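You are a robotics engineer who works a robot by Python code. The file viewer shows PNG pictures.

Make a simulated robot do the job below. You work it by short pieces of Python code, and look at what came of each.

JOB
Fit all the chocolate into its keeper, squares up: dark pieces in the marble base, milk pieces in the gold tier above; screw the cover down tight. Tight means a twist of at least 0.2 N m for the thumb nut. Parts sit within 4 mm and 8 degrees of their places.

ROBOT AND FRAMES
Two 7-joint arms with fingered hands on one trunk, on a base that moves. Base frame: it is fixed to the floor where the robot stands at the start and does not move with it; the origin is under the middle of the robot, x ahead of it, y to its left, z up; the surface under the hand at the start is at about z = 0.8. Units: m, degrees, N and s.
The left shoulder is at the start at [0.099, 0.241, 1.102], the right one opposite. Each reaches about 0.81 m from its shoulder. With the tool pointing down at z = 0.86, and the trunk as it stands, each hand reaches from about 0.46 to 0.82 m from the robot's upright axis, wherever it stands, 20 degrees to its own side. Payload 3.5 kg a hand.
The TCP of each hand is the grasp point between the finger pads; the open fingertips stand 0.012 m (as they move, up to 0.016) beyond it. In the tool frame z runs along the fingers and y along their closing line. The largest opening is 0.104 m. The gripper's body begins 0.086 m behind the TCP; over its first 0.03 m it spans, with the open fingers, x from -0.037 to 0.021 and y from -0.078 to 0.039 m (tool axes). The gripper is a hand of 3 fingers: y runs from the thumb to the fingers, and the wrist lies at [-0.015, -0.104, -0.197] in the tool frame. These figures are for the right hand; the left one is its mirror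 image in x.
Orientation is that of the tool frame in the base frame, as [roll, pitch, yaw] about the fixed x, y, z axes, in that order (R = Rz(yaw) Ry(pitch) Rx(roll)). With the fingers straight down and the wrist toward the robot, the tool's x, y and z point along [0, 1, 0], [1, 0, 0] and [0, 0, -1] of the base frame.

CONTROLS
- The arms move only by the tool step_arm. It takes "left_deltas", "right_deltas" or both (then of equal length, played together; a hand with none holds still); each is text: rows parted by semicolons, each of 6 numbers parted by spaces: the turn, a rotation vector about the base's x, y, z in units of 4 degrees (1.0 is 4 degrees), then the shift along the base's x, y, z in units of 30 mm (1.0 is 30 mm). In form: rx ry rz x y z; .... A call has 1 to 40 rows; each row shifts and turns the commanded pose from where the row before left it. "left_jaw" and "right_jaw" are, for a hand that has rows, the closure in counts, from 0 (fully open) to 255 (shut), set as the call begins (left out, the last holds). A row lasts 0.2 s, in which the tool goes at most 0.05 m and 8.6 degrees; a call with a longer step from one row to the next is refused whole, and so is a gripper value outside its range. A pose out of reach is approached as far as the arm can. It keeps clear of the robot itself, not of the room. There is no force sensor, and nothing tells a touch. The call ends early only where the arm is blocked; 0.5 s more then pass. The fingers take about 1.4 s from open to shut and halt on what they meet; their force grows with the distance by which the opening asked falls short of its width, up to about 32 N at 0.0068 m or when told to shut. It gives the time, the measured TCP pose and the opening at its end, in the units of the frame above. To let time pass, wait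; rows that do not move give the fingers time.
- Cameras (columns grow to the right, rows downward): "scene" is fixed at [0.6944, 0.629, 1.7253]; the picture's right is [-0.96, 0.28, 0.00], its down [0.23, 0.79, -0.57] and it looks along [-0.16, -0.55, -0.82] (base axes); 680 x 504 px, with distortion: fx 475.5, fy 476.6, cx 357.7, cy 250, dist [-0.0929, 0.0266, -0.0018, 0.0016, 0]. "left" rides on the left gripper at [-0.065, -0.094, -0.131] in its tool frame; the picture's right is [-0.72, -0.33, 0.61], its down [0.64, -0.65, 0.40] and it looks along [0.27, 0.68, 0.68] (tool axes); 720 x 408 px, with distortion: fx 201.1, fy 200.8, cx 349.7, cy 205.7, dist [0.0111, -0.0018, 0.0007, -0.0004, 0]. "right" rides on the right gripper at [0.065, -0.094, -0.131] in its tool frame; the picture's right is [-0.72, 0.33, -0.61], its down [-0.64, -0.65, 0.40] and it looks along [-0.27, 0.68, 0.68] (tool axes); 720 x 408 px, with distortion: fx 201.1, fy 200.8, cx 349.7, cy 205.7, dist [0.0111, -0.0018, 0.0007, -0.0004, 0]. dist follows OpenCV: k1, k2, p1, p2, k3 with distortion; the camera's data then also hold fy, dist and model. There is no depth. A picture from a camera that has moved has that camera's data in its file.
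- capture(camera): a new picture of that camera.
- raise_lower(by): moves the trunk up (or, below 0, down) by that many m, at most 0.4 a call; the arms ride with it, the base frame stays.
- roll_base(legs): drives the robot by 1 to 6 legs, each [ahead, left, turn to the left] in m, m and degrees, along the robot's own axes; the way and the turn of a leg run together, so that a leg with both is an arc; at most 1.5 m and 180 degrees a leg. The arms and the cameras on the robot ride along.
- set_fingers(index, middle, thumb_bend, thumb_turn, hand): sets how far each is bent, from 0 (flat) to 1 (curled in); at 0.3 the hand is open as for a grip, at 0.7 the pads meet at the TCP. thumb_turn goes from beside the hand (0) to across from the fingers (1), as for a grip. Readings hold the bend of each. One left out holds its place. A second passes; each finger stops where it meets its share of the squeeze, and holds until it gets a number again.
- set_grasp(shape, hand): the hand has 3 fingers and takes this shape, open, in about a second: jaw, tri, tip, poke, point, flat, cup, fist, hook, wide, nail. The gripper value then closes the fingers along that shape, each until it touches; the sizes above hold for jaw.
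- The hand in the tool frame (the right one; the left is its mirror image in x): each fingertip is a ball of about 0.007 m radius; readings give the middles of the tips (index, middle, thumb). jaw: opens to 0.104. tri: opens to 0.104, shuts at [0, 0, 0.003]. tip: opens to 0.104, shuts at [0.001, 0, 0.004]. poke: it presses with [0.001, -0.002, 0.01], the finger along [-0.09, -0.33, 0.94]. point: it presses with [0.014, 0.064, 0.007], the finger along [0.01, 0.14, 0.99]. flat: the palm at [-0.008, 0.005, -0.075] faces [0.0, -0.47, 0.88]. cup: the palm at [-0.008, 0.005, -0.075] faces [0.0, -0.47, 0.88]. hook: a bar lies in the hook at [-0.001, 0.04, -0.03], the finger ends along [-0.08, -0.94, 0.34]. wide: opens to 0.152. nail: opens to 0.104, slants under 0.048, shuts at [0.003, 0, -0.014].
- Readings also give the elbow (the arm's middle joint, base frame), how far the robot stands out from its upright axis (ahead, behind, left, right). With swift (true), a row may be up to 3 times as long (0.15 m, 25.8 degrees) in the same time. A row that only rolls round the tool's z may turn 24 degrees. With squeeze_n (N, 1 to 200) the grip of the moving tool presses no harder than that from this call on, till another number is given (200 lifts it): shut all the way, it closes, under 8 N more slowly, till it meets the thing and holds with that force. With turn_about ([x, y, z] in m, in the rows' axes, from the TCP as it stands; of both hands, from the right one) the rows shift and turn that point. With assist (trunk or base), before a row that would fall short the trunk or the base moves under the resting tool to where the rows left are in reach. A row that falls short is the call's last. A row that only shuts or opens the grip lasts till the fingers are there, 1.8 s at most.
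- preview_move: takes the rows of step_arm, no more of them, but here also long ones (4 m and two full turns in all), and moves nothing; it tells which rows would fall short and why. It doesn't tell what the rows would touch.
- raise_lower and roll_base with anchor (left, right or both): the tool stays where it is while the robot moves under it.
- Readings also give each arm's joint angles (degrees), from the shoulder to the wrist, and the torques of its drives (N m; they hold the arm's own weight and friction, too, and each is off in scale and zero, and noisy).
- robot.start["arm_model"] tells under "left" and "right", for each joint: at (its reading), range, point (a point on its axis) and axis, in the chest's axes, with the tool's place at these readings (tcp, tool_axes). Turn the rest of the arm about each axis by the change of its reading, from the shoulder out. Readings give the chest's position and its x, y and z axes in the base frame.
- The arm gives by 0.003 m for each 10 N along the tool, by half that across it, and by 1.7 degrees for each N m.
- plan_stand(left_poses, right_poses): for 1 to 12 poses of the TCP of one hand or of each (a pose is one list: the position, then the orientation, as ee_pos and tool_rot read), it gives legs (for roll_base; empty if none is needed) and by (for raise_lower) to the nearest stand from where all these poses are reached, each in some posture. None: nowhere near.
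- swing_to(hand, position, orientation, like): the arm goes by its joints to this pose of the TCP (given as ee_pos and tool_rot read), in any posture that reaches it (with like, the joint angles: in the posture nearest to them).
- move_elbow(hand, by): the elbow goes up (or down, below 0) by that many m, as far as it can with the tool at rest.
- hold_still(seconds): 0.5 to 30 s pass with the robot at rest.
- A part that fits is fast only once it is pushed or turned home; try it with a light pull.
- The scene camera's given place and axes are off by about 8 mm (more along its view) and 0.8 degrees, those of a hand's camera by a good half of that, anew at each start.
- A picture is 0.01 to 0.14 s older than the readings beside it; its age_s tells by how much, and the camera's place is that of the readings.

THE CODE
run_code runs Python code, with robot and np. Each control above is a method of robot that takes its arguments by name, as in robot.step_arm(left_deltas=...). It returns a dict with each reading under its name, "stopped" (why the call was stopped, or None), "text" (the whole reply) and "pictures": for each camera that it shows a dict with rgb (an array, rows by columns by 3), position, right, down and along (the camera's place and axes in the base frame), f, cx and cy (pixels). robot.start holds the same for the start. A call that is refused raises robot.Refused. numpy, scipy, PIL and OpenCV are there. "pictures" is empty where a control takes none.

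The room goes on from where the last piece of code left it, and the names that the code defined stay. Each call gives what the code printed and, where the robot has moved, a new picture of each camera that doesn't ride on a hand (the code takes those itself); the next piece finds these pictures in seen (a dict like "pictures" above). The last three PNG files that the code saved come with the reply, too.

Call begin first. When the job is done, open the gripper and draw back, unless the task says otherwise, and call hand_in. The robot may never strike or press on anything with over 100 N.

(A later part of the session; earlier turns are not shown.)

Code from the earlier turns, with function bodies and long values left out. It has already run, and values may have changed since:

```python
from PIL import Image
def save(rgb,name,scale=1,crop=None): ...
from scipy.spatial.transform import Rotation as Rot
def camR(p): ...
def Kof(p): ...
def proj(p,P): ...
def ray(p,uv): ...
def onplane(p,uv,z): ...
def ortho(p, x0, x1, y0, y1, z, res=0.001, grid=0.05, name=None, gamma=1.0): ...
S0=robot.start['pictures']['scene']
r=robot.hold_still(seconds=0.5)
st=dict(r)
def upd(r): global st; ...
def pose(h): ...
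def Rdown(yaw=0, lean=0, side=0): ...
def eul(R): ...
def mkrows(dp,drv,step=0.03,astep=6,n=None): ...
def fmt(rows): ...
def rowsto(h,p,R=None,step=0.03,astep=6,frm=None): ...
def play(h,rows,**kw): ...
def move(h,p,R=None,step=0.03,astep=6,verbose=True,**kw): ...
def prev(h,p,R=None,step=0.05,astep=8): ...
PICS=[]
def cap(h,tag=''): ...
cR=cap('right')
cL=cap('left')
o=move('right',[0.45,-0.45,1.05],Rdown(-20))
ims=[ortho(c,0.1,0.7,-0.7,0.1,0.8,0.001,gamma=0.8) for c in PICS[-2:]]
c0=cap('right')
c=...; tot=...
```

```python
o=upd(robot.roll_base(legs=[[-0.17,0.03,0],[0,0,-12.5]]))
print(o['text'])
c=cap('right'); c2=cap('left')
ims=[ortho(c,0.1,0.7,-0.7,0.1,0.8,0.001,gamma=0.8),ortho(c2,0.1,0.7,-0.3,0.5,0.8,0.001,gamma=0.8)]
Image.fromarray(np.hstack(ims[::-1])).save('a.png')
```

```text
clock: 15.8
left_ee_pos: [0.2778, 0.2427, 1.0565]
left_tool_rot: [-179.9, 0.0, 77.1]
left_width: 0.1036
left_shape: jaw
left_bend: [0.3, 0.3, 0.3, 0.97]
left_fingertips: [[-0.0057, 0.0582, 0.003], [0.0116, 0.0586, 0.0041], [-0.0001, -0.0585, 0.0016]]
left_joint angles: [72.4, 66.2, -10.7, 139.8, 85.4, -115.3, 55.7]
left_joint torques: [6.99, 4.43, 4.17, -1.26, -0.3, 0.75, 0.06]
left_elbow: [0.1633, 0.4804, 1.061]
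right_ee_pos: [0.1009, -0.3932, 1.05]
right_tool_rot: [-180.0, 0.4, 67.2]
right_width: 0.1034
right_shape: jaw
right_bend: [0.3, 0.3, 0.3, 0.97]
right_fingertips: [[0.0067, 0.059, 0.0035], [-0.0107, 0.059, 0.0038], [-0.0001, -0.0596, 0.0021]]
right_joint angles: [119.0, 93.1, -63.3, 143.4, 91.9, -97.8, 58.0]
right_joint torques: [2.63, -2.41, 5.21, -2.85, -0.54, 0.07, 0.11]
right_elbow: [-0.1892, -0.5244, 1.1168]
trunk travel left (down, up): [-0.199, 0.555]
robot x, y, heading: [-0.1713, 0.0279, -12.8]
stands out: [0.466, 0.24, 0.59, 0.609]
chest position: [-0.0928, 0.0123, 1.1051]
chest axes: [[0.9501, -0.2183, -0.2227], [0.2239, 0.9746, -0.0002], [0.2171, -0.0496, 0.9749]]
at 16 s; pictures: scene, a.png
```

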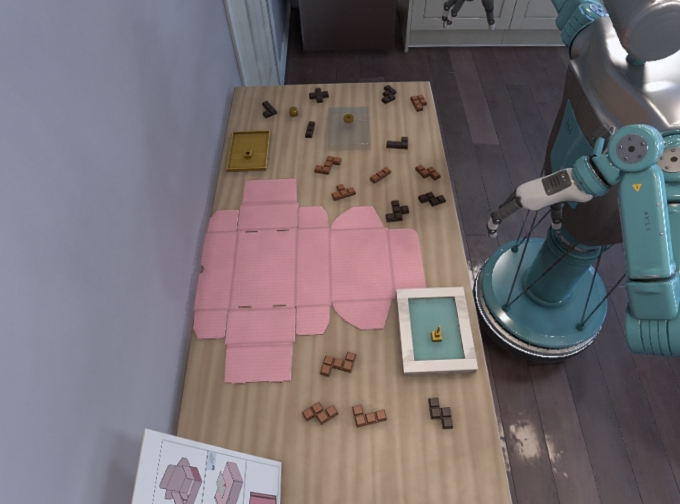

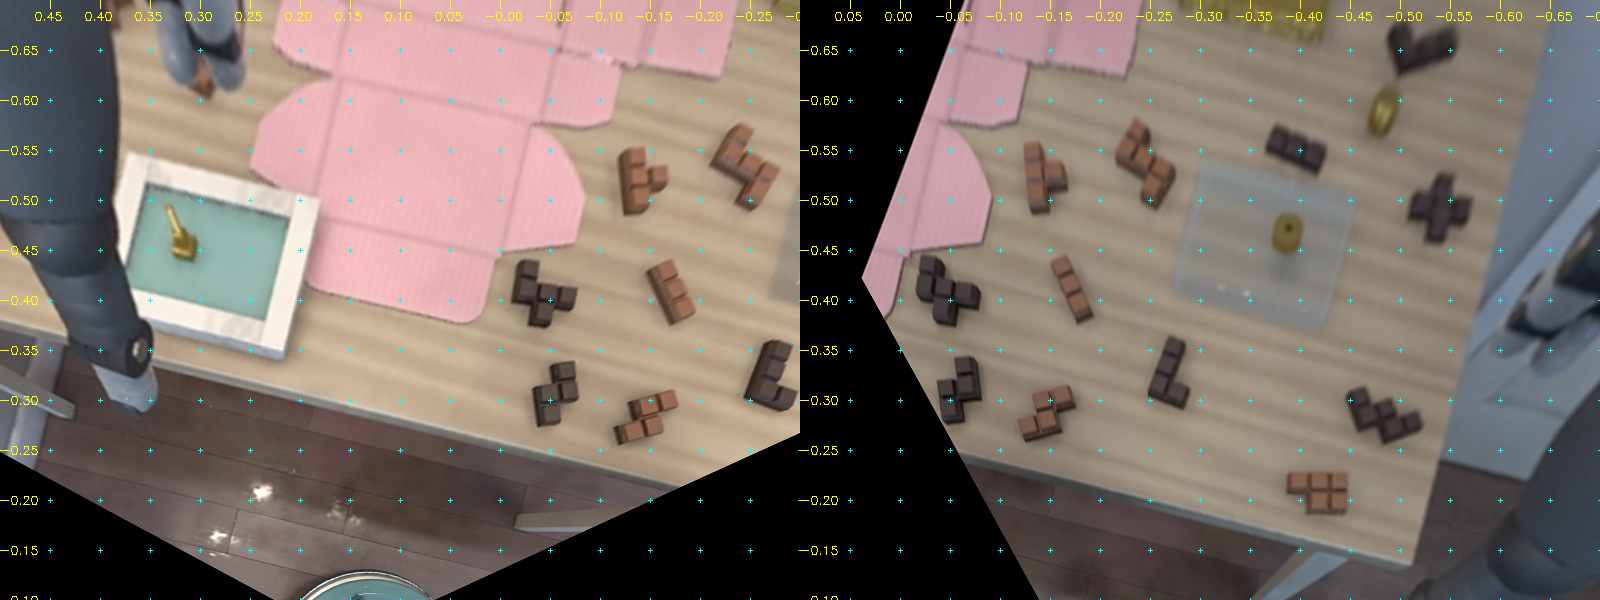

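```python
TH=-12.6
print(prev('right',[0.33,-0.13,0.95],Rdown(TH)))
move('right',[0.30,-0.2,1.0],Rdown(TH))
o=upd(robot.set_grasp(shape='nail',hand='right')); print(o['text'])
move('right',[0.33,-0.13,0.9],Rdown(TH)); c=cap('right')
o=move('right',[0.33,-0.13,0.85],Rdown(TH),right_jaw=150); c=cap('right')
print(o['text'])
save(c['rgb'],'a.png',2)
c2=cap('left'); save(c2['rgb'],'b.png',2)
```

```text
right hand would fall short: row 1 (row 1: joint 4 at its end (1 is at the shoulder); short by 0.012 m and 0.0 degrees; another posture of the arm reaches the last pose; with assist the robot looks for a place from which the rows are in reach)
right fingertips at the last pose, as now bent (base frame): [[0.388, -0.136, 0.946], [0.385, -0.153, 0.945], [0.272, -0.116, 0.948]]
right at [ 0.2993 -0.1979  1.0011] err mm [-0.7  2.1  1.1] deg [ 0.02  0.1  -0.1 ]
clock: 19.2
left_ee_pos: [0.2778, 0.2422, 1.0566]
left_tool_rot: [-179.9, 0.0, 77.0]
left_width: 0.1036
left_shape: jaw
left_bend: [0.3, 0.3, 0.3, 0.97]
left_fingertips: [[-0.0057, 0.0582, 0.003], [0.0116, 0.0586, 0.0041], [-0.0001, -0.0585, 0.0016]]
left_joint angles: [72.4, 66.2, -10.7, 139.8, 85.4, -115.3, 55.7]
left_joint torques: [7.77, 4.35, 3.76, -1.57, -0.32, 0.65, 0.05]
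left_elbow: [0.1612, 0.4795, 1.0614]
right_ee_pos: [0.2991, -0.1981, 1.0012]
right_tool_rot: [180.0, -0.1, 77.3]
right_width: 0.0976
right_shape: nail
right_bend: [0.31, 0.9, 0.3, 0.97]
right_fingertips: [[-0.0005, 0.0581, 0.0026], [-0.0092, -0.0039, -0.0428], [-0.0001, -0.0596, 0.0021]]
right_joint angles: [110.5, 37.5, -78.3, 120.7, 66.8, -95.5, 79.4]
right_joint torques: [11.5, 0.66, 7.09, -1.76, -0.52, 0.02, 0.09]
right_elbow: [0.0847, -0.4388, 1.1406]
trunk travel left (down, up): [-0.199, 0.555]
robot x, y, heading: [-0.1713, 0.0278, -12.9]
stands out: [0.575, 0.24, 0.59, 0.467]
chest position: [-0.0929, 0.012, 1.105]
chest axes: [[0.9501, -0.2186, -0.2227], [0.2242, 0.9745, 0.0], [0.2171, -0.0499, 0.9749]]
right at [ 0.3317 -0.1304  0.8966] err mm [ 1.7 -0.4 -3.4] deg [ 0.02  0.1  -0.1 ]
right at [ 0.3312 -0.1294  0.8507] err mm [1.2 0.6 0.7] deg [ 0.1  -0.02 -0.1 ]
clock: 22.9
left_ee_pos: [0.2777, 0.2403, 1.0572]
left_tool_rot: [-179.9, 0.0, 77.0]
left_width: 0.1036
left_shape: jaw
left_bend: [0.3, 0.3, 0.3, 0.97]
left_fingertips: [[-0.0057, 0.0582, 0.003], [0.0116, 0.0586, 0.0041], [-0.0001, -0.0585, 0.0016]]
left_joint angles: [72.2, 66.2, -10.7, 139.9, 85.3, -115.2, 55.7]
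left_joint torques: [7.54, 4.11, 3.82, -1.61, -0.37, 0.72, 0.09]
left_elbow: [0.1614, 0.4833, 1.0618]
right_ee_pos: [0.3312, -0.1294, 0.8507]
right_tool_rot: [180.0, -0.1, 77.3]
right_width: 0.0554
right_shape: nail
right_bend: [0.61, 0.93, 0.38, 1.0]
right_fingertips: [[0.0005, 0.0306, -0.0129], [-0.0092, -0.003, -0.046], [0.0009, -0.0366, -0.0039]]
right_joint angles: [95.1, 23.8, -91.6, 112.1, 44.7, -87.4, 89.7]
right_joint torques: [11.98, -0.09, 6.9, 0.42, -0.65, 0.01, 0.0]
right_elbow: [0.1283, -0.3861, 1.0609]
right joints allow a turn about the tool's z of: [110.0, -220.0]
trunk travel left (down, up): [-0.199, 0.555]
robot x, y, heading: [-0.1713, 0.0278, -12.9]
stands out: [0.592, 0.24, 0.59, 0.39]
chest position: [-0.0928, 0.0105, 1.1058]
chest axes: [[0.9502, -0.2186, -0.222], [0.2242, 0.9745, 0.0], [0.2163, -0.0497, 0.9751]]
at 23 s; pictures: scene, a.png, b.png
```

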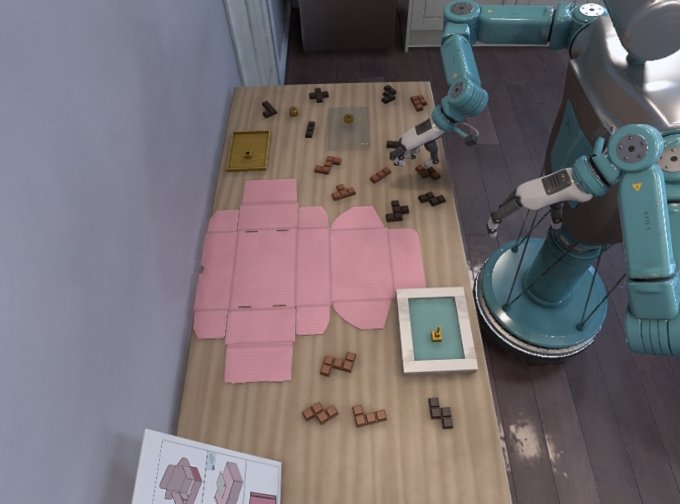

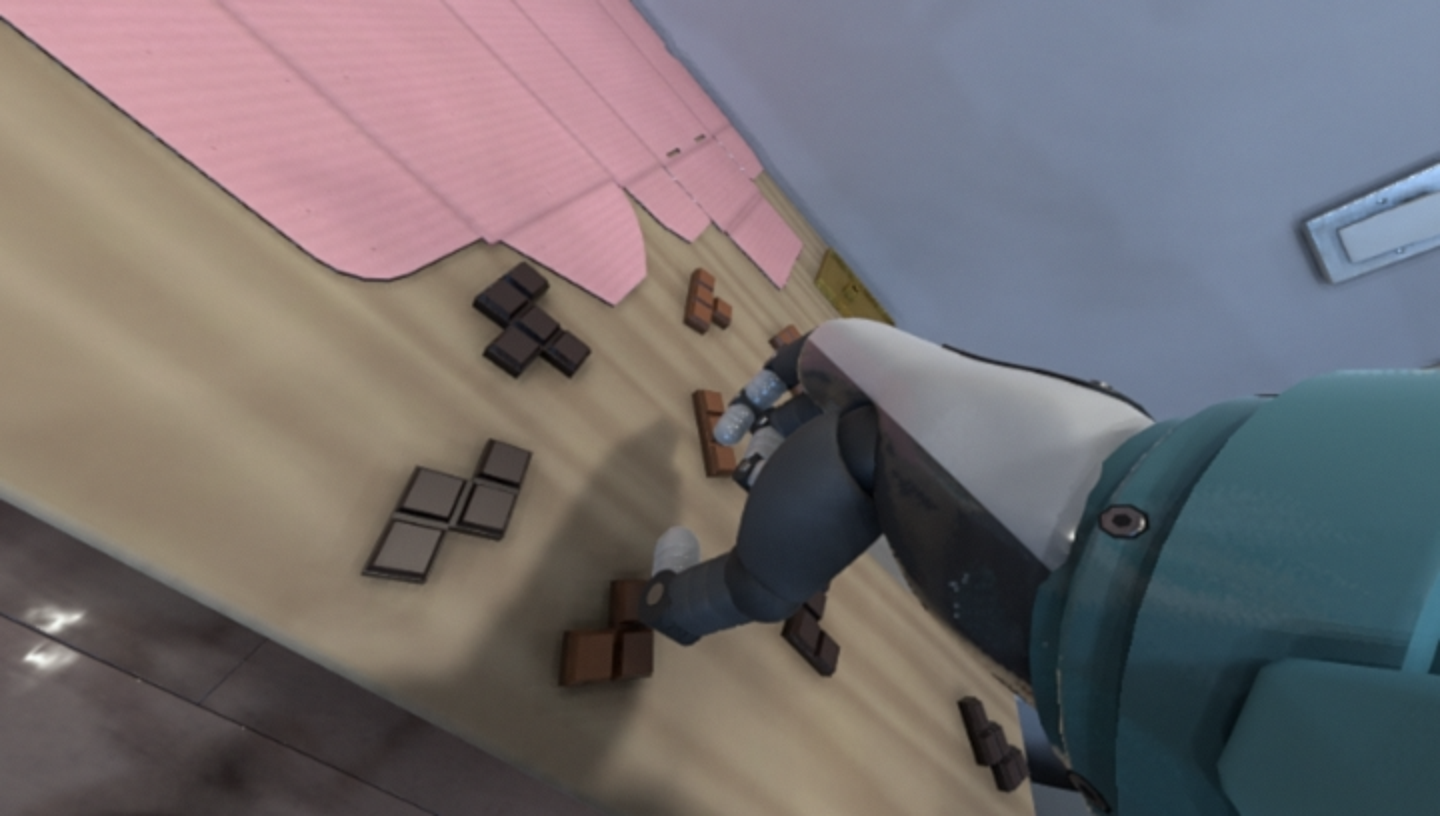

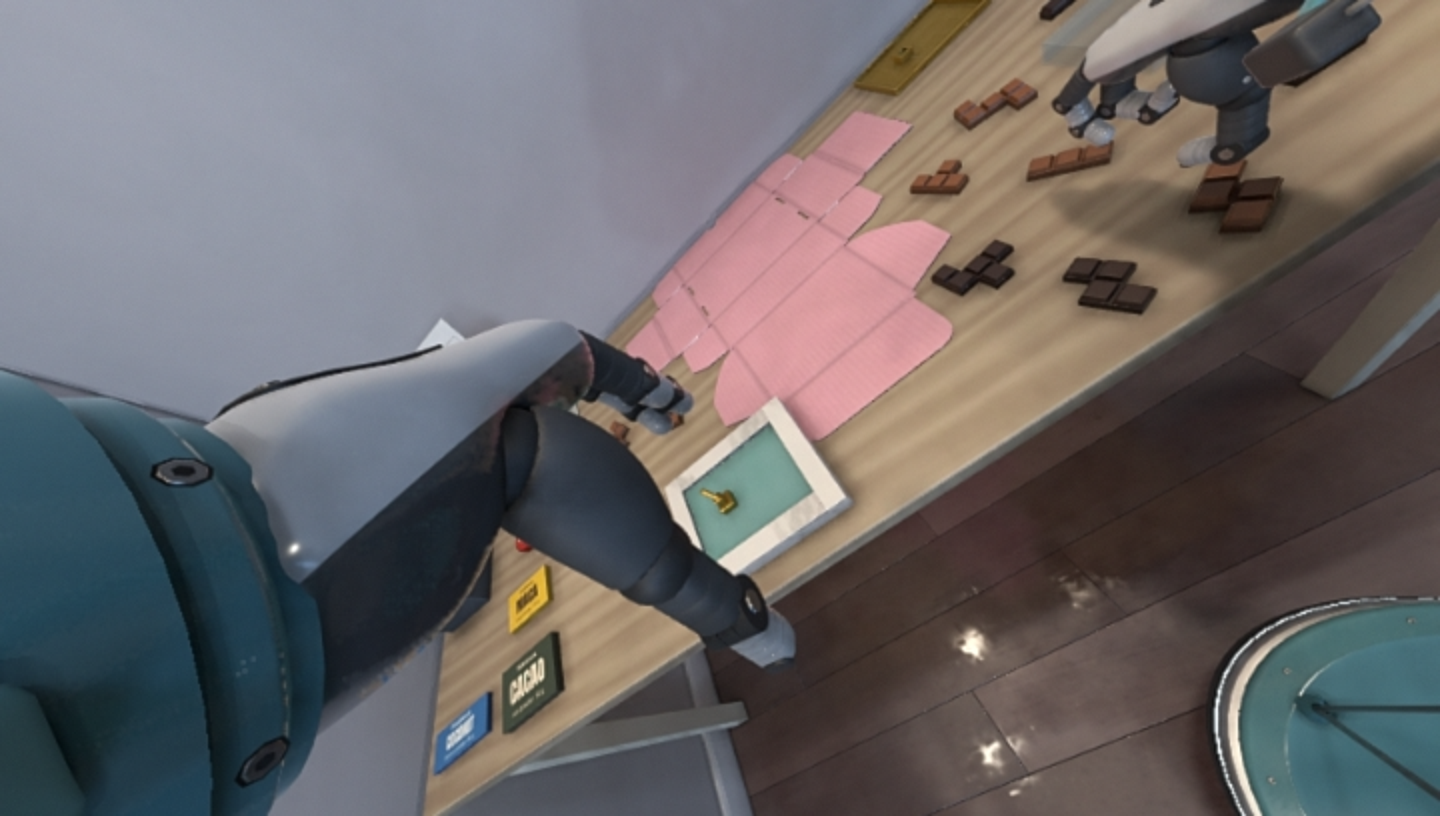

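```python
save(c['rgb'],'a.png',7,(170,120,340,300))
move('right',[0.33,-0.13,0.90],Rdown(TH))
def jaw(h,v,n=1,**kw):
    return upd(robot.step_arm(**{h+'_deltas':'; '.join(['0 0 0 0 0 0']*n),h+'_jaw':int(v)},**kw))
JT={}
for sh in ['nail','tip','jaw']:
    upd(robot.set_grasp(shape=sh,hand='right'))
    JT[sh]=[]
    for v in [100,130,150,170,185,200,215,230,255]:
        o=jaw('right',v)
        JT[sh].append((v,o['right_width'],np.array(o['right_fingertips']),o['right_bend']))
        print(sh,v,o['right_width'],o['right_fingertips'],o['right_bend'])
        if v==200:
            cap('left',sh); cap('right',sh)
```

```text
right at [ 0.3295 -0.1316  0.9016] err mm [-0.5 -1.6  1.6] deg [-0.39  0.09  0.5 ]
nail 100 0.0633 [[-0.0003, 0.0371, -0.0018], [-0.0089, -0.0041, -0.0464], [-0.0005, -0.039, -0.0029]] [0.48, 0.93, 0.38, 1.0]
nail 130 0.0506 [[0.0009, 0.0301, -0.0122], [-0.0089, -0.0041, -0.0464], [-0.0005, -0.0316, -0.0125]] [0.6, 0.93, 0.38, 1.0]
nail 150 0.0434 [[0.0012, 0.0291, -0.0141], [-0.0089, -0.0041, -0.0464], [0.0009, -0.0288, -0.0157]] [0.63, 0.93, 0.4, 1.0]
nail 170 0.0346 [[0.0025, 0.0243, -0.014], [-0.009, -0.0042, -0.0471], [0.0011, -0.0239, -0.0147]] [0.68, 0.93, 0.48, 1.0]
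nail 185 0.0295 [[0.0023, 0.021, -0.0143], [-0.0091, -0.0038, -0.0473], [0.0027, -0.0223, -0.0138]] [0.71, 0.93, 0.5, 1.0]
nail 200 0.0209 [[0.0028, 0.0164, -0.014], [-0.0099, -0.0042, -0.048], [0.0028, -0.017, -0.0145]] [0.72, 0.93, 0.5, 1.0]
nail 215 0.0142 [[0.003, 0.0127, -0.0149], [-0.0099, -0.0042, -0.048], [0.003, -0.0141, -0.0166]] [0.74, 0.94, 0.5, 1.0]
nail 230 0.0089 [[0.0036, 0.0104, -0.0151], [-0.0099, -0.0042, -0.048], [0.0027, -0.0102, -0.0154]] [0.75, 0.93, 0.5, 1.0]
nail 255 0.0 [[0.0069, 0.0033, -0.0144], [-0.0086, -0.0034, -0.049], [0.0023, -0.0051, -0.0164]] [0.77, 0.94, 0.52, 1.0]
tip 100 0.0621 [[0.0002, 0.038, 0.0038], [-0.0091, -0.0036, -0.0472], [0.0001, -0.0386, 0.0029]] [0.46, 0.93, 0.46, 1.0]
tip 130 0.0507 [[-0.0004, 0.0323, 0.004], [-0.0091, -0.0036, -0.0472], [-0.0003, -0.0341, 0.0026]] [0.5, 0.93, 0.51, 1.0]
tip 150 0.0428 [[-0.0005, 0.0264, 0.003], [-0.0091, -0.0036, -0.0472], [0.0, -0.0277, 0.0026]] [0.55, 0.93, 0.54, 1.0]
tip 170 0.0288 [[-0.0009, 0.0229, 0.0042], [-0.0089, -0.004, -0.0478], [0.0, -0.0231, 0.0027]] [0.57, 0.93, 0.59, 1.0]
tip 185 0.0284 [[0.0, 0.0229, 0.0043], [-0.0089, -0.004, -0.0478], [0.0, -0.0231, 0.0027]] [0.57, 0.93, 0.6, 1.0]
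tip 200 0.0229 [[0.0012, 0.0161, 0.0031], [-0.0093, -0.0043, -0.0465], [0.0003, -0.016, 0.0025]] [0.63, 0.93, 0.62, 1.0]
tip 215 0.0157 [[-0.0003, 0.0151, 0.0039], [-0.0093, -0.0027, -0.0462], [0.0001, -0.0158, 0.0028]] [0.64, 0.93, 0.64, 1.0]
tip 230 0.0125 [[0.0016, 0.0107, 0.0037], [-0.0095, -0.0042, -0.0481], [0.0, -0.0104, 0.0014]] [0.67, 0.93, 0.66, 1.0]
tip 255 0.0002 [[0.0006, 0.0051, 0.0045], [-0.0086, -0.0035, -0.0474], [-0.0002, -0.0061, 0.0028]] [0.68, 0.93, 0.7, 1.0]
jaw 100 0.0604 [[0.0058, 0.0377, 0.0035], [-0.0108, 0.0389, 0.0044], [0.0005, -0.0367, 0.003]] [0.47, 0.46, 0.47, 0.99]
jaw 130 0.0463 [[0.0059, 0.0293, 0.0041], [-0.0114, 0.0326, 0.0037], [0.0019, -0.0267, 0.002]] [0.54, 0.51, 0.54, 1.0]
jaw 150 0.0409 [[0.0062, 0.0279, 0.0038], [-0.0115, 0.0284, 0.004], [0.0002, -0.027, 0.0031]] [0.55, 0.54, 0.55, 1.0]
jaw 170 0.0321 [[0.006, 0.0217, 0.0042], [-0.0112, 0.0238, 0.0024], [-0.001, -0.0212, 0.0027]] [0.59, 0.58, 0.58, 1.0]
jaw 185 0.0312 [[0.0052, 0.0194, 0.0027], [-0.0111, 0.0226, 0.0044], [-0.001, -0.0212, 0.0027]] [0.61, 0.58, 0.58, 1.0]
jaw 200 0.023 [[0.0064, 0.0155, 0.0023], [-0.0103, 0.0172, 0.0027], [-0.0002, -0.0145, 0.0019]] [0.65, 0.63, 0.62, 1.0]
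jaw 215 0.0139 [[0.0062, 0.0143, 0.0037], [-0.0109, 0.0145, 0.0037], [0.0002, -0.015, 0.0037]] [0.64, 0.64, 0.65, 1.0]
jaw 230 0.0112 [[0.0063, 0.0095, 0.0034], [-0.0106, 0.0134, 0.0029], [0.0001, -0.0098, 0.0022]] [0.69, 0.66, 0.66, 1.0]
jaw 255 0.0 [[0.0061, 0.004, 0.0042], [-0.0104, 0.002, 0.0027], [0.0, -0.0048, 0.0034]] [0.7, 0.71, 0.7, 1.0]
at 55 s; pictures: scene, a.png
```

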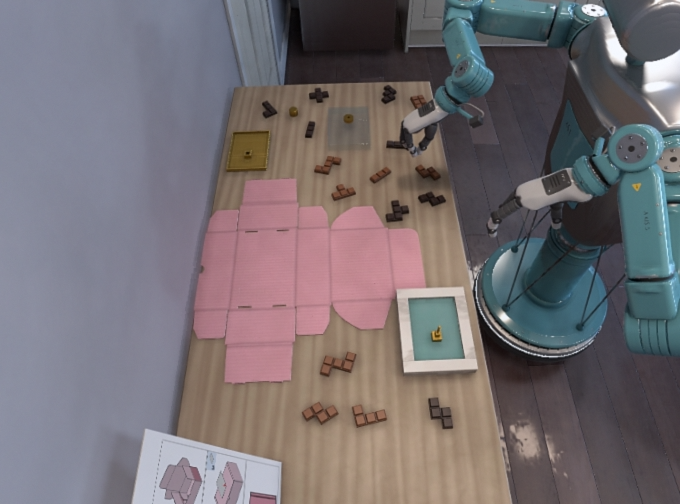

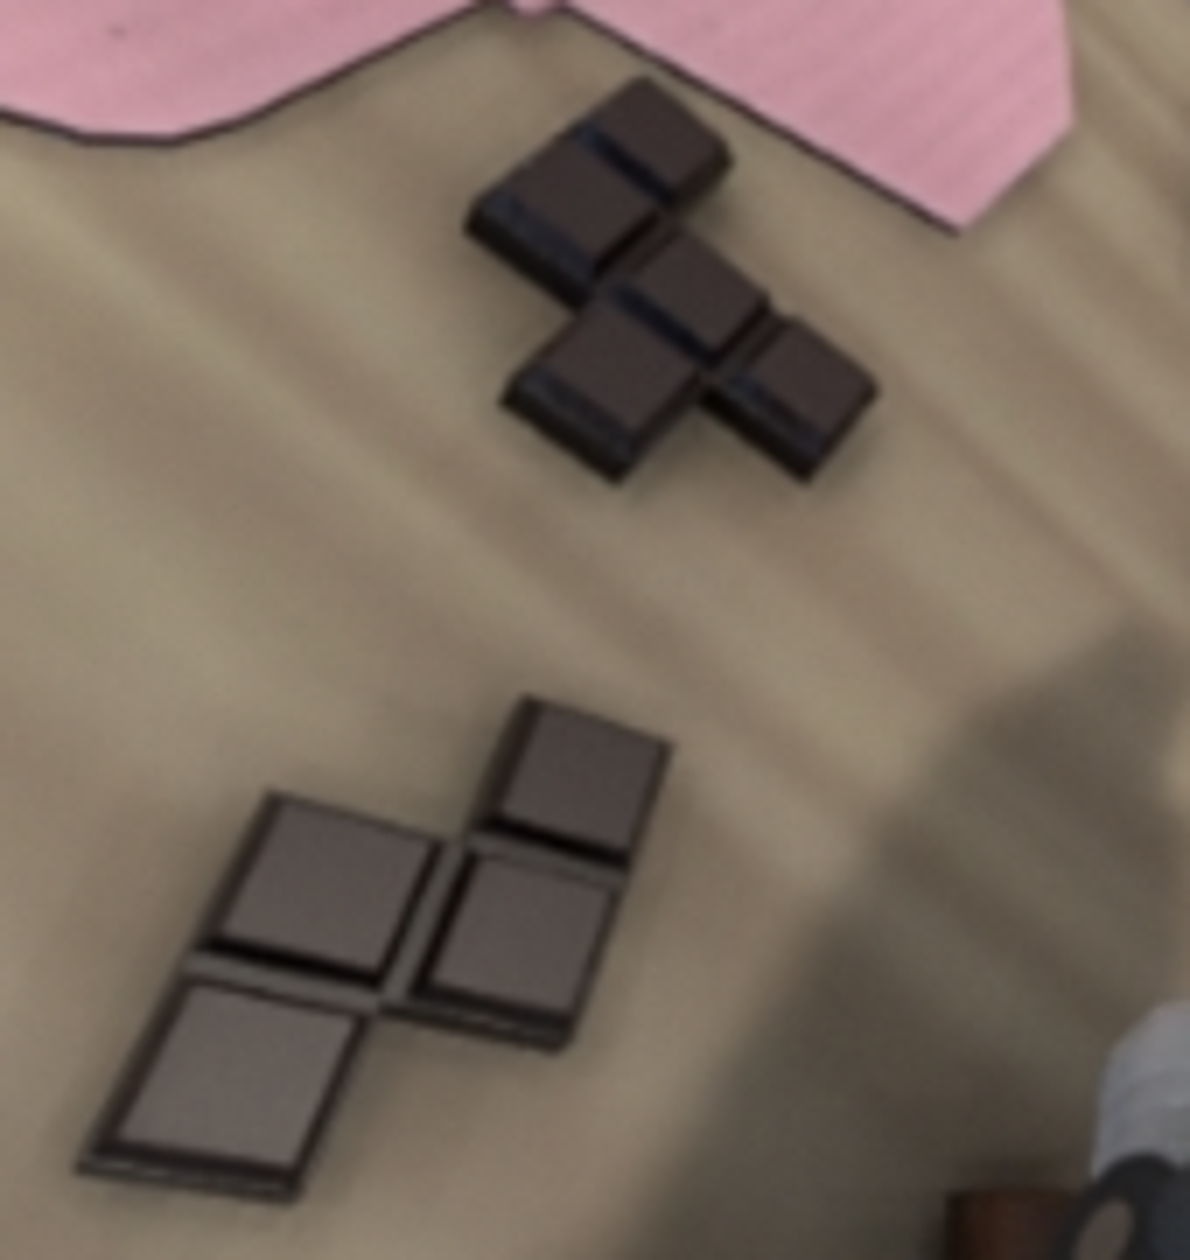

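```python
upd(robot.set_grasp(shape='tip',hand='right'))
move('right',[0.30,-0.13,1.0],Rdown(TH))
o=upd(robot.roll_base(legs=[[0,0.35,0]])); print(st['robot x, y, heading'],st['left_ee_pos'],st['right_ee_pos'])
move('left',[0.46,0.60,1.05],Rdown(TH))
U=np.array([np.cos(np.radians(TH)),np.sin(np.radians(TH)),0]); V=np.array([-U[1],U[0],0]); Z=np.array([0,0,1.])
MC=np.array([0.44,0.285,0.8])
print(prev('right',MC+0.06*U-0.07*V+0.11*Z,Rdown(TH)))
move('right',MC+0.06*U-0.07*V+0.18*Z,Rdown(TH)); c=cap('right','marble')
move('right',MC+0.06*U-0.07*V+0.11*Z,Rdown(TH)); c=cap('right','marble')
save(c['rgb'],'a.png',2)
c2=cap('left','marble'); save(c2['rgb'],'b.png',2)
```

```text
right at [ 0.2987 -0.1304  1.0001] err mm [-1.3 -0.4  0.1] deg [ 0.2  -0.04  0.  ]
[-0.0897, 0.3623, -13.1] [0.3559, 0.5755, 1.0569] [0.3782, 0.2041, 1.0]
left at [0.458  0.6016 1.0479] err mm [-2.   1.6 -2.1] deg [-0.1   0.02  0.1 ]
every row is in reach
right fingertips at the last pose, as now bent (base frame): [[0.535, 0.192, 0.906], [0.476, 0.196, 0.957], [0.424, 0.217, 0.909]]
right at [0.482  0.2037 0.9812] err mm [-1.3  0.1  1.2] deg [0.12 0.08 0.  ]
right at [0.4813 0.2023 0.9107] err mm [-2.  -1.3  0.7] deg [ 0.1  -0.02 -0.2 ]
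at 68 s; pictures: scene, a.png, b.png
```

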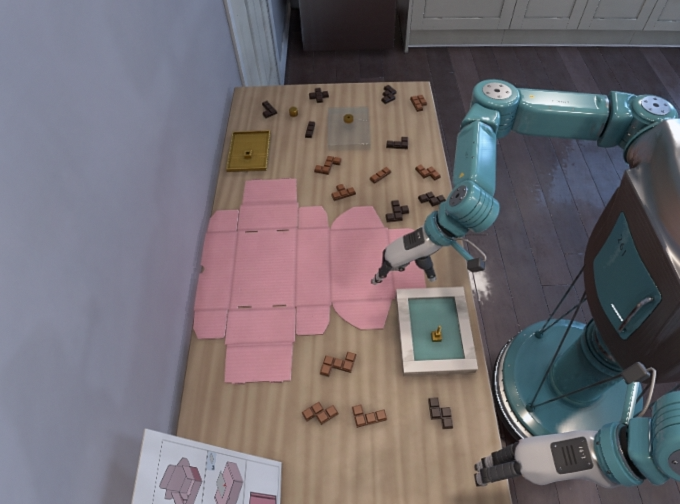

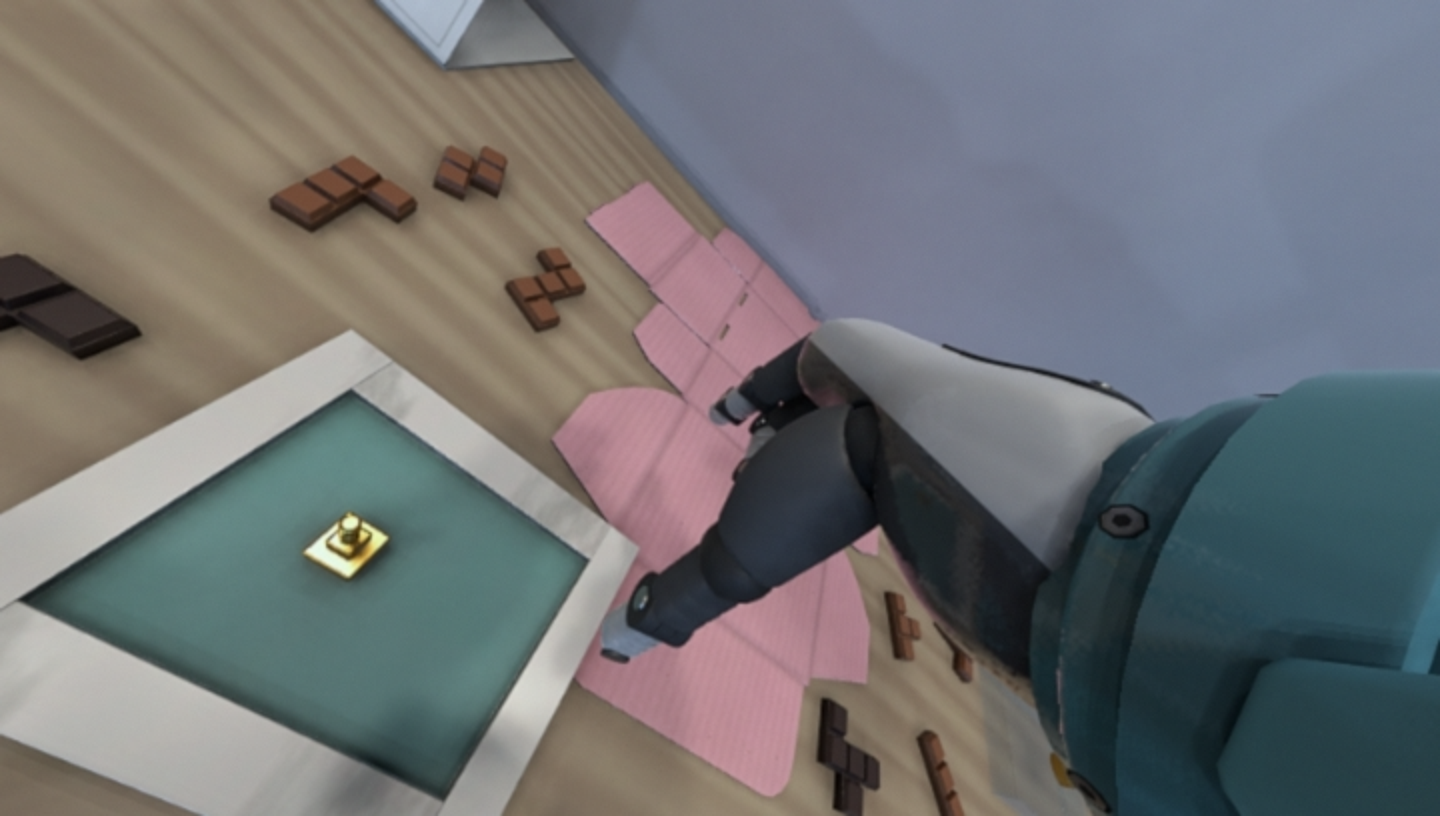

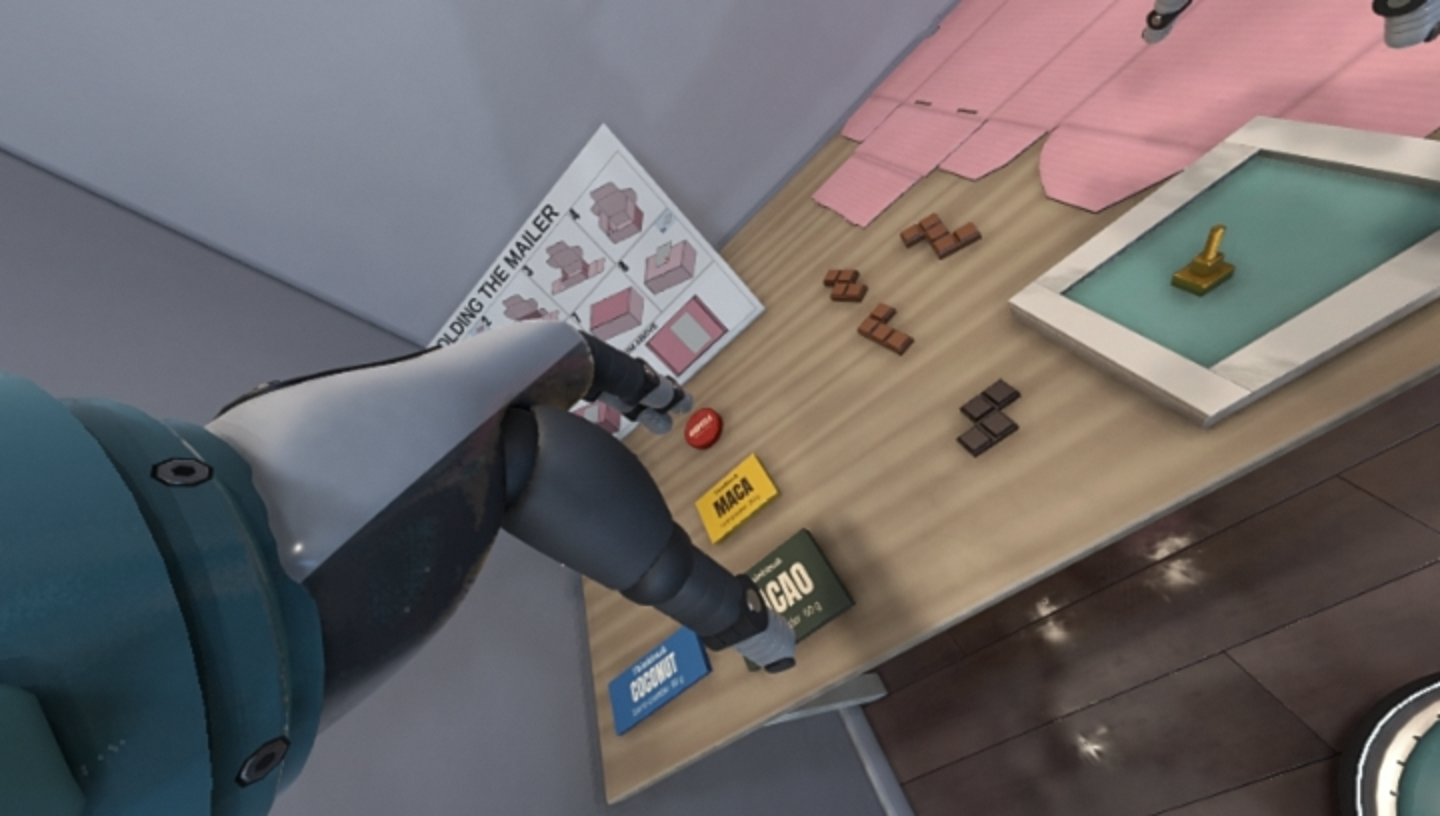

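```python
CAMOFF={'right':np.array([0.065,-0.094,-0.131]),'left':np.array([-0.065,-0.094,-0.131])}
def viewpose(h,target,yaw,lean,side,dist,ahead):
    # put target at tool-frame direction from the camera
    R=Rdown(yaw,lean,side)
    sg=1 if h=='right' else -1
    d=np.array([sg*ahead[0],ahead[1],1.0]); d/=np.linalg.norm(d)
    campos=np.array(target)-dist*(R@d)
    return campos-R@CAMOFF[h],R
def trymove(h,p,R,**kw):
    t=prev(h,p,R)
    if 'every row' in t:
        move(h,p,R,verbose=False,**kw); return True
    print('skip',np.round(p,3),t.split('\n')[0][:200]); return False
jaw('right',200)
views=[(TH,0,0,0.26,(0.1,0.35)),(TH+35,0,0,0.25,(0.1,0.35)),(TH+70,0,0,0.25,(0.1,0.35)),(TH+100,0,0,0.25,(0.1,0.35)),(TH+60,25,0,0.24,(0.2,0.4)),(TH+20,30,0,0.24,(0.2,0.3)),(TH,20,20,0.26,(0.2,0.4)),(TH-35,0,0,0.26,(0.1,0.35)),(TH-60,10,0,0.28,(0.1,0.35)),(TH,0,-20,0.28,(0.2,0.5)),(TH,0,0,0.36,(0.2,0.7)),(TH,0,0,0.25,(0.5,0.7))]
ids=[]
for v in views:
    p_,R_=viewpose('right',MC+0.012*Z,*v)
    p_[2]=max(p_[2],0.895)
    if trymove('right',p_,R_):
        c=cap('right','calib'); ids.append(c['id'])
print(ids)
def sheet(ims,cols,name,scale=1):
    ims=[np.asarray(i).astype(np.uint8) for i in ims]
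    H=max(i.shape[0] for i in ims); W=max(i.shape[1] for i in ims)
    rows=(len(ims)+cols-1)//cols
    out=np.zeros((rows*H,cols*W,3),np.uint8)
    for k,i in enumerate(ims): out[(k//cols)*H:(k//cols)*H+i.shape[0],(k%cols)*W:(k%cols)*W+i.shape[1]]=i
    save(out,name,scale)
sheet([PICS[i]['rgb'] for i in ids],3,'a.png',0.8)
```

```text
right at [0.4324 0.1955 0.9256] err mm [ 3.6 -0.4  0.3] deg [-0.16 -0.27  0.4 ]
skip [0.529 0.293 0.916] right hand would fall short: row 4 (row 4: the arm is stretched; short by 0.007 m and 5.0 degrees; the last pose is in reach with the trunk moved by -0.05 m; with assist the robot looks for a place fr
right at [0.3872 0.1545 0.8939] err mm [-0.4  3.4 -1.1] deg [0.28 0.33 0.32]
right at [0.3811 0.2157 0.9261] err mm [ 1.4 -2.7  0.8] deg [-0.21  0.08 -0.1 ]
right at [0.3056 0.1909 0.9754] err mm [-0.4  2.2  3.4] deg [ 0.14  0.17 -0.3 ]
right at [0.37   0.1357 0.8937] err mm [ 2.6 -1.8 -1.3] deg [0. 0. 0.]
[30, 31, 32, 33, 34, 35, 36, 37, 38, 39, 40]
at 91 s; pictures: scene, a.png
```

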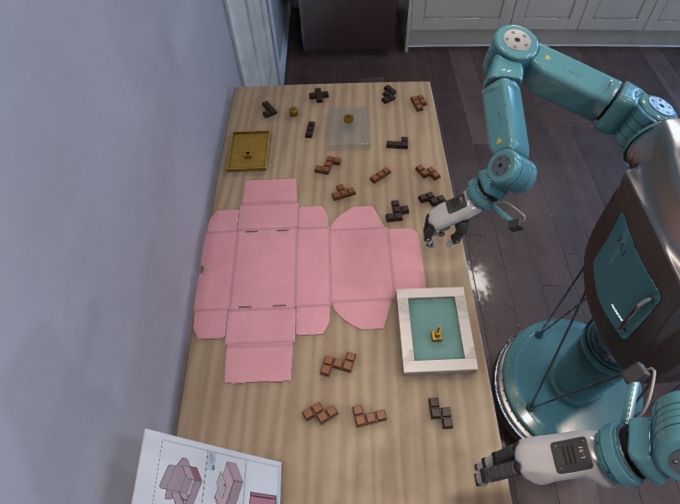

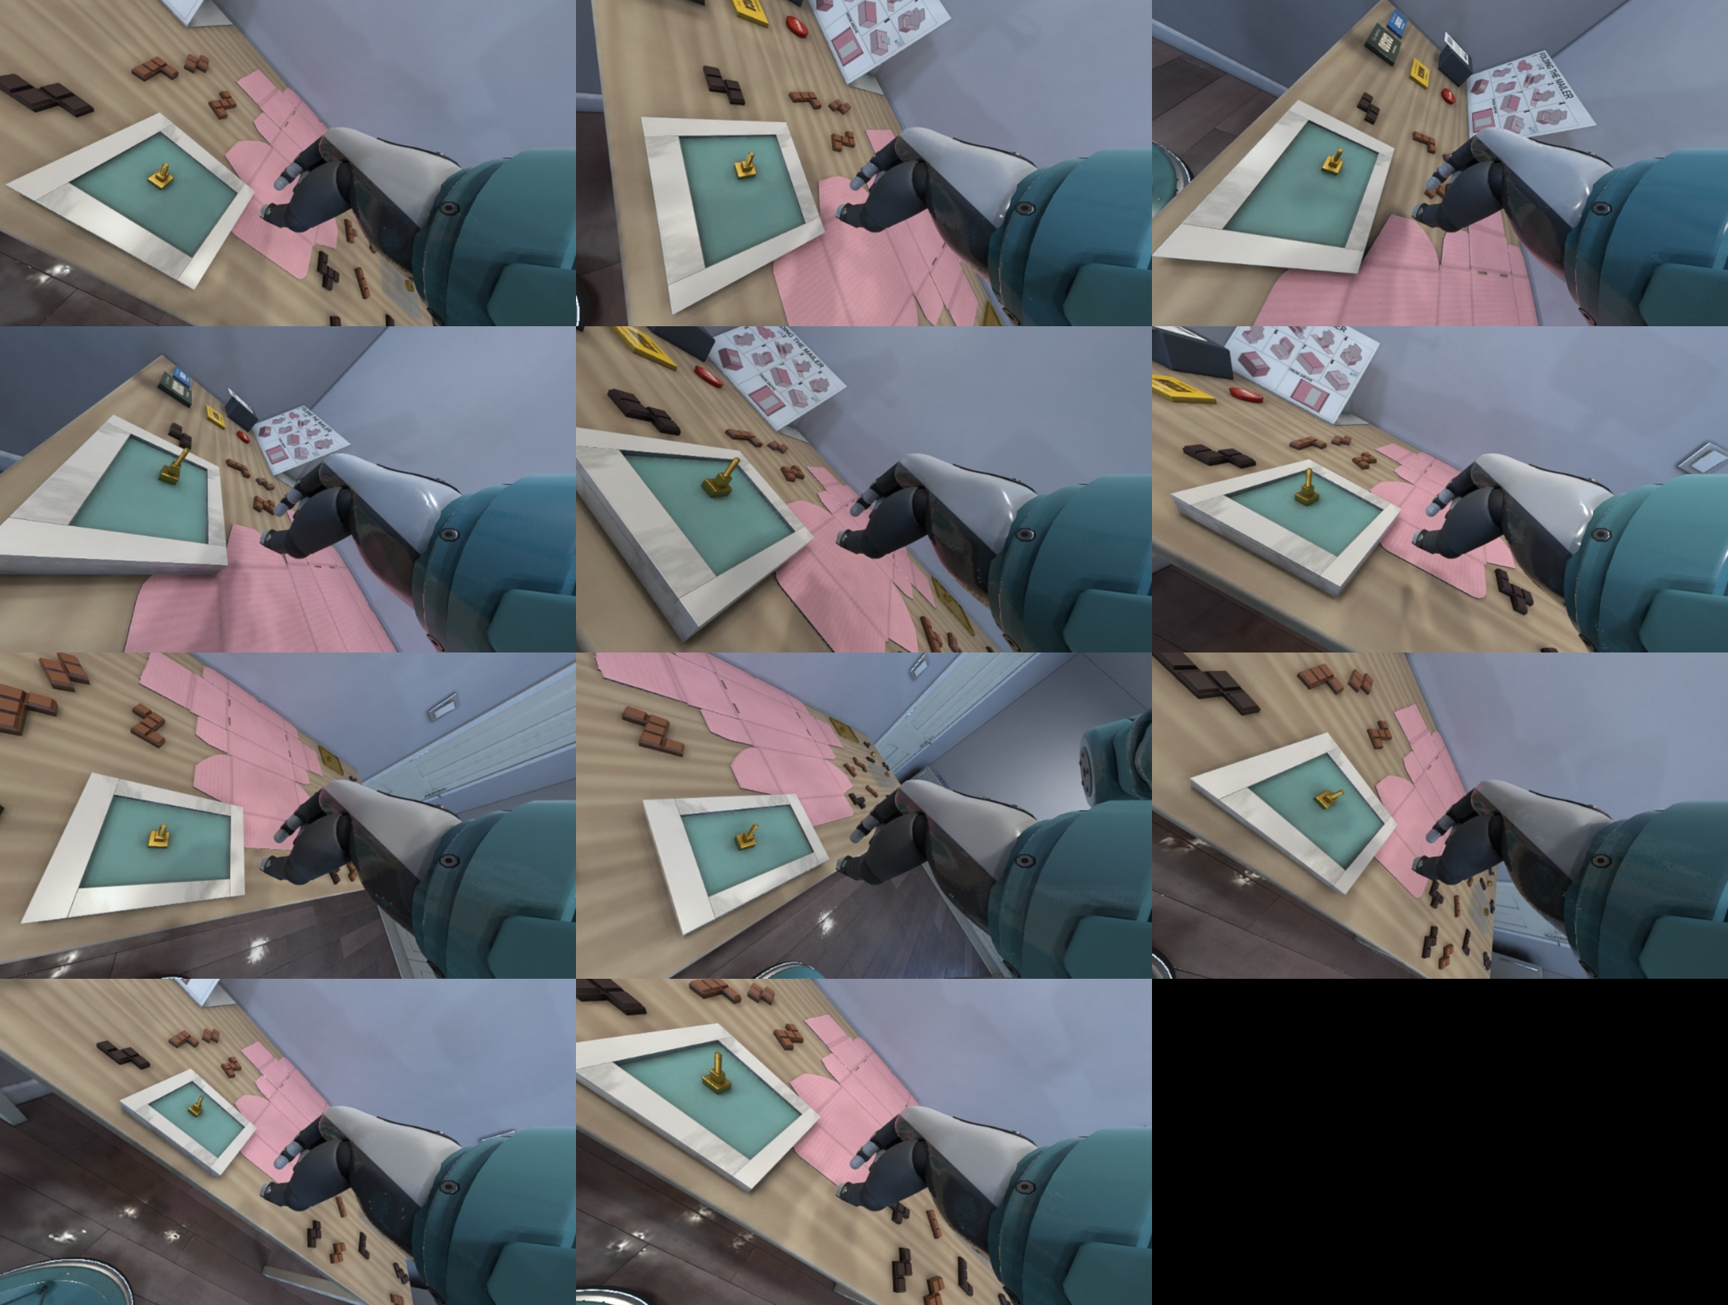

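```python
idsR=ids
move('right',[0.38,0.0,1.0],Rdown(TH))
upd(robot.set_grasp(shape='tip',hand='left')); jaw('left',200)
if trymove('left',[0.58,0.80,0.97],Rdown(TH+35)):
    c=cap('left','card'); save(c['rgb'],'b.png',2)
move('left',[0.48,0.55,1.02],Rdown(TH))
idsL=[]
for v in views:
    if v[0]>TH+80: continue
    p_,R_=viewpose('left',MC+0.012*Z,2*TH-v[0],v[1],-v[2],v[3],v[4])
    p_[2]=max(p_[2],0.895)
    if trymove('left',p_,R_):
        c=cap('left','calib'); idsL.append(c['id'])
sheet([PICS[i]['rgb'] for i in idsL],3,'a.png',0.8)
```

```text
right at [0.3799 0.0029 0.9998] err mm [-0.1  2.9 -0.2] deg [-0.02 -0.1  -0.1 ]
left at [0.5818 0.7993 0.9729] err mm [ 1.8 -0.7  2.9] deg [-0.08  0.18  0.  ]
left at [0.4804 0.5489 1.0181] err mm [ 0.4 -1.1 -1.9] deg [-0.18 -0.37  0.  ]
left at [0.5121 0.3335 0.9173] err mm [-1.2 -2.5  1.4] deg [-0.2   0.22 -0.  ]
left at [0.3551 0.332  0.9435] err mm [-3.4  0.7  1.1] deg [-0.36  0.2  -0.2 ]
left at [0.428  0.3529 0.9583] err mm [ 1.7 -4.7 -1.4] deg [ 0.17 -0.14 -0.23]
left at [0.4386 0.4524 0.895 ] err mm [1.5 3.1 0. ] deg [-0.05  0.22  0.1 ]
at 120 s; pictures: scene, b.png, a.png
```

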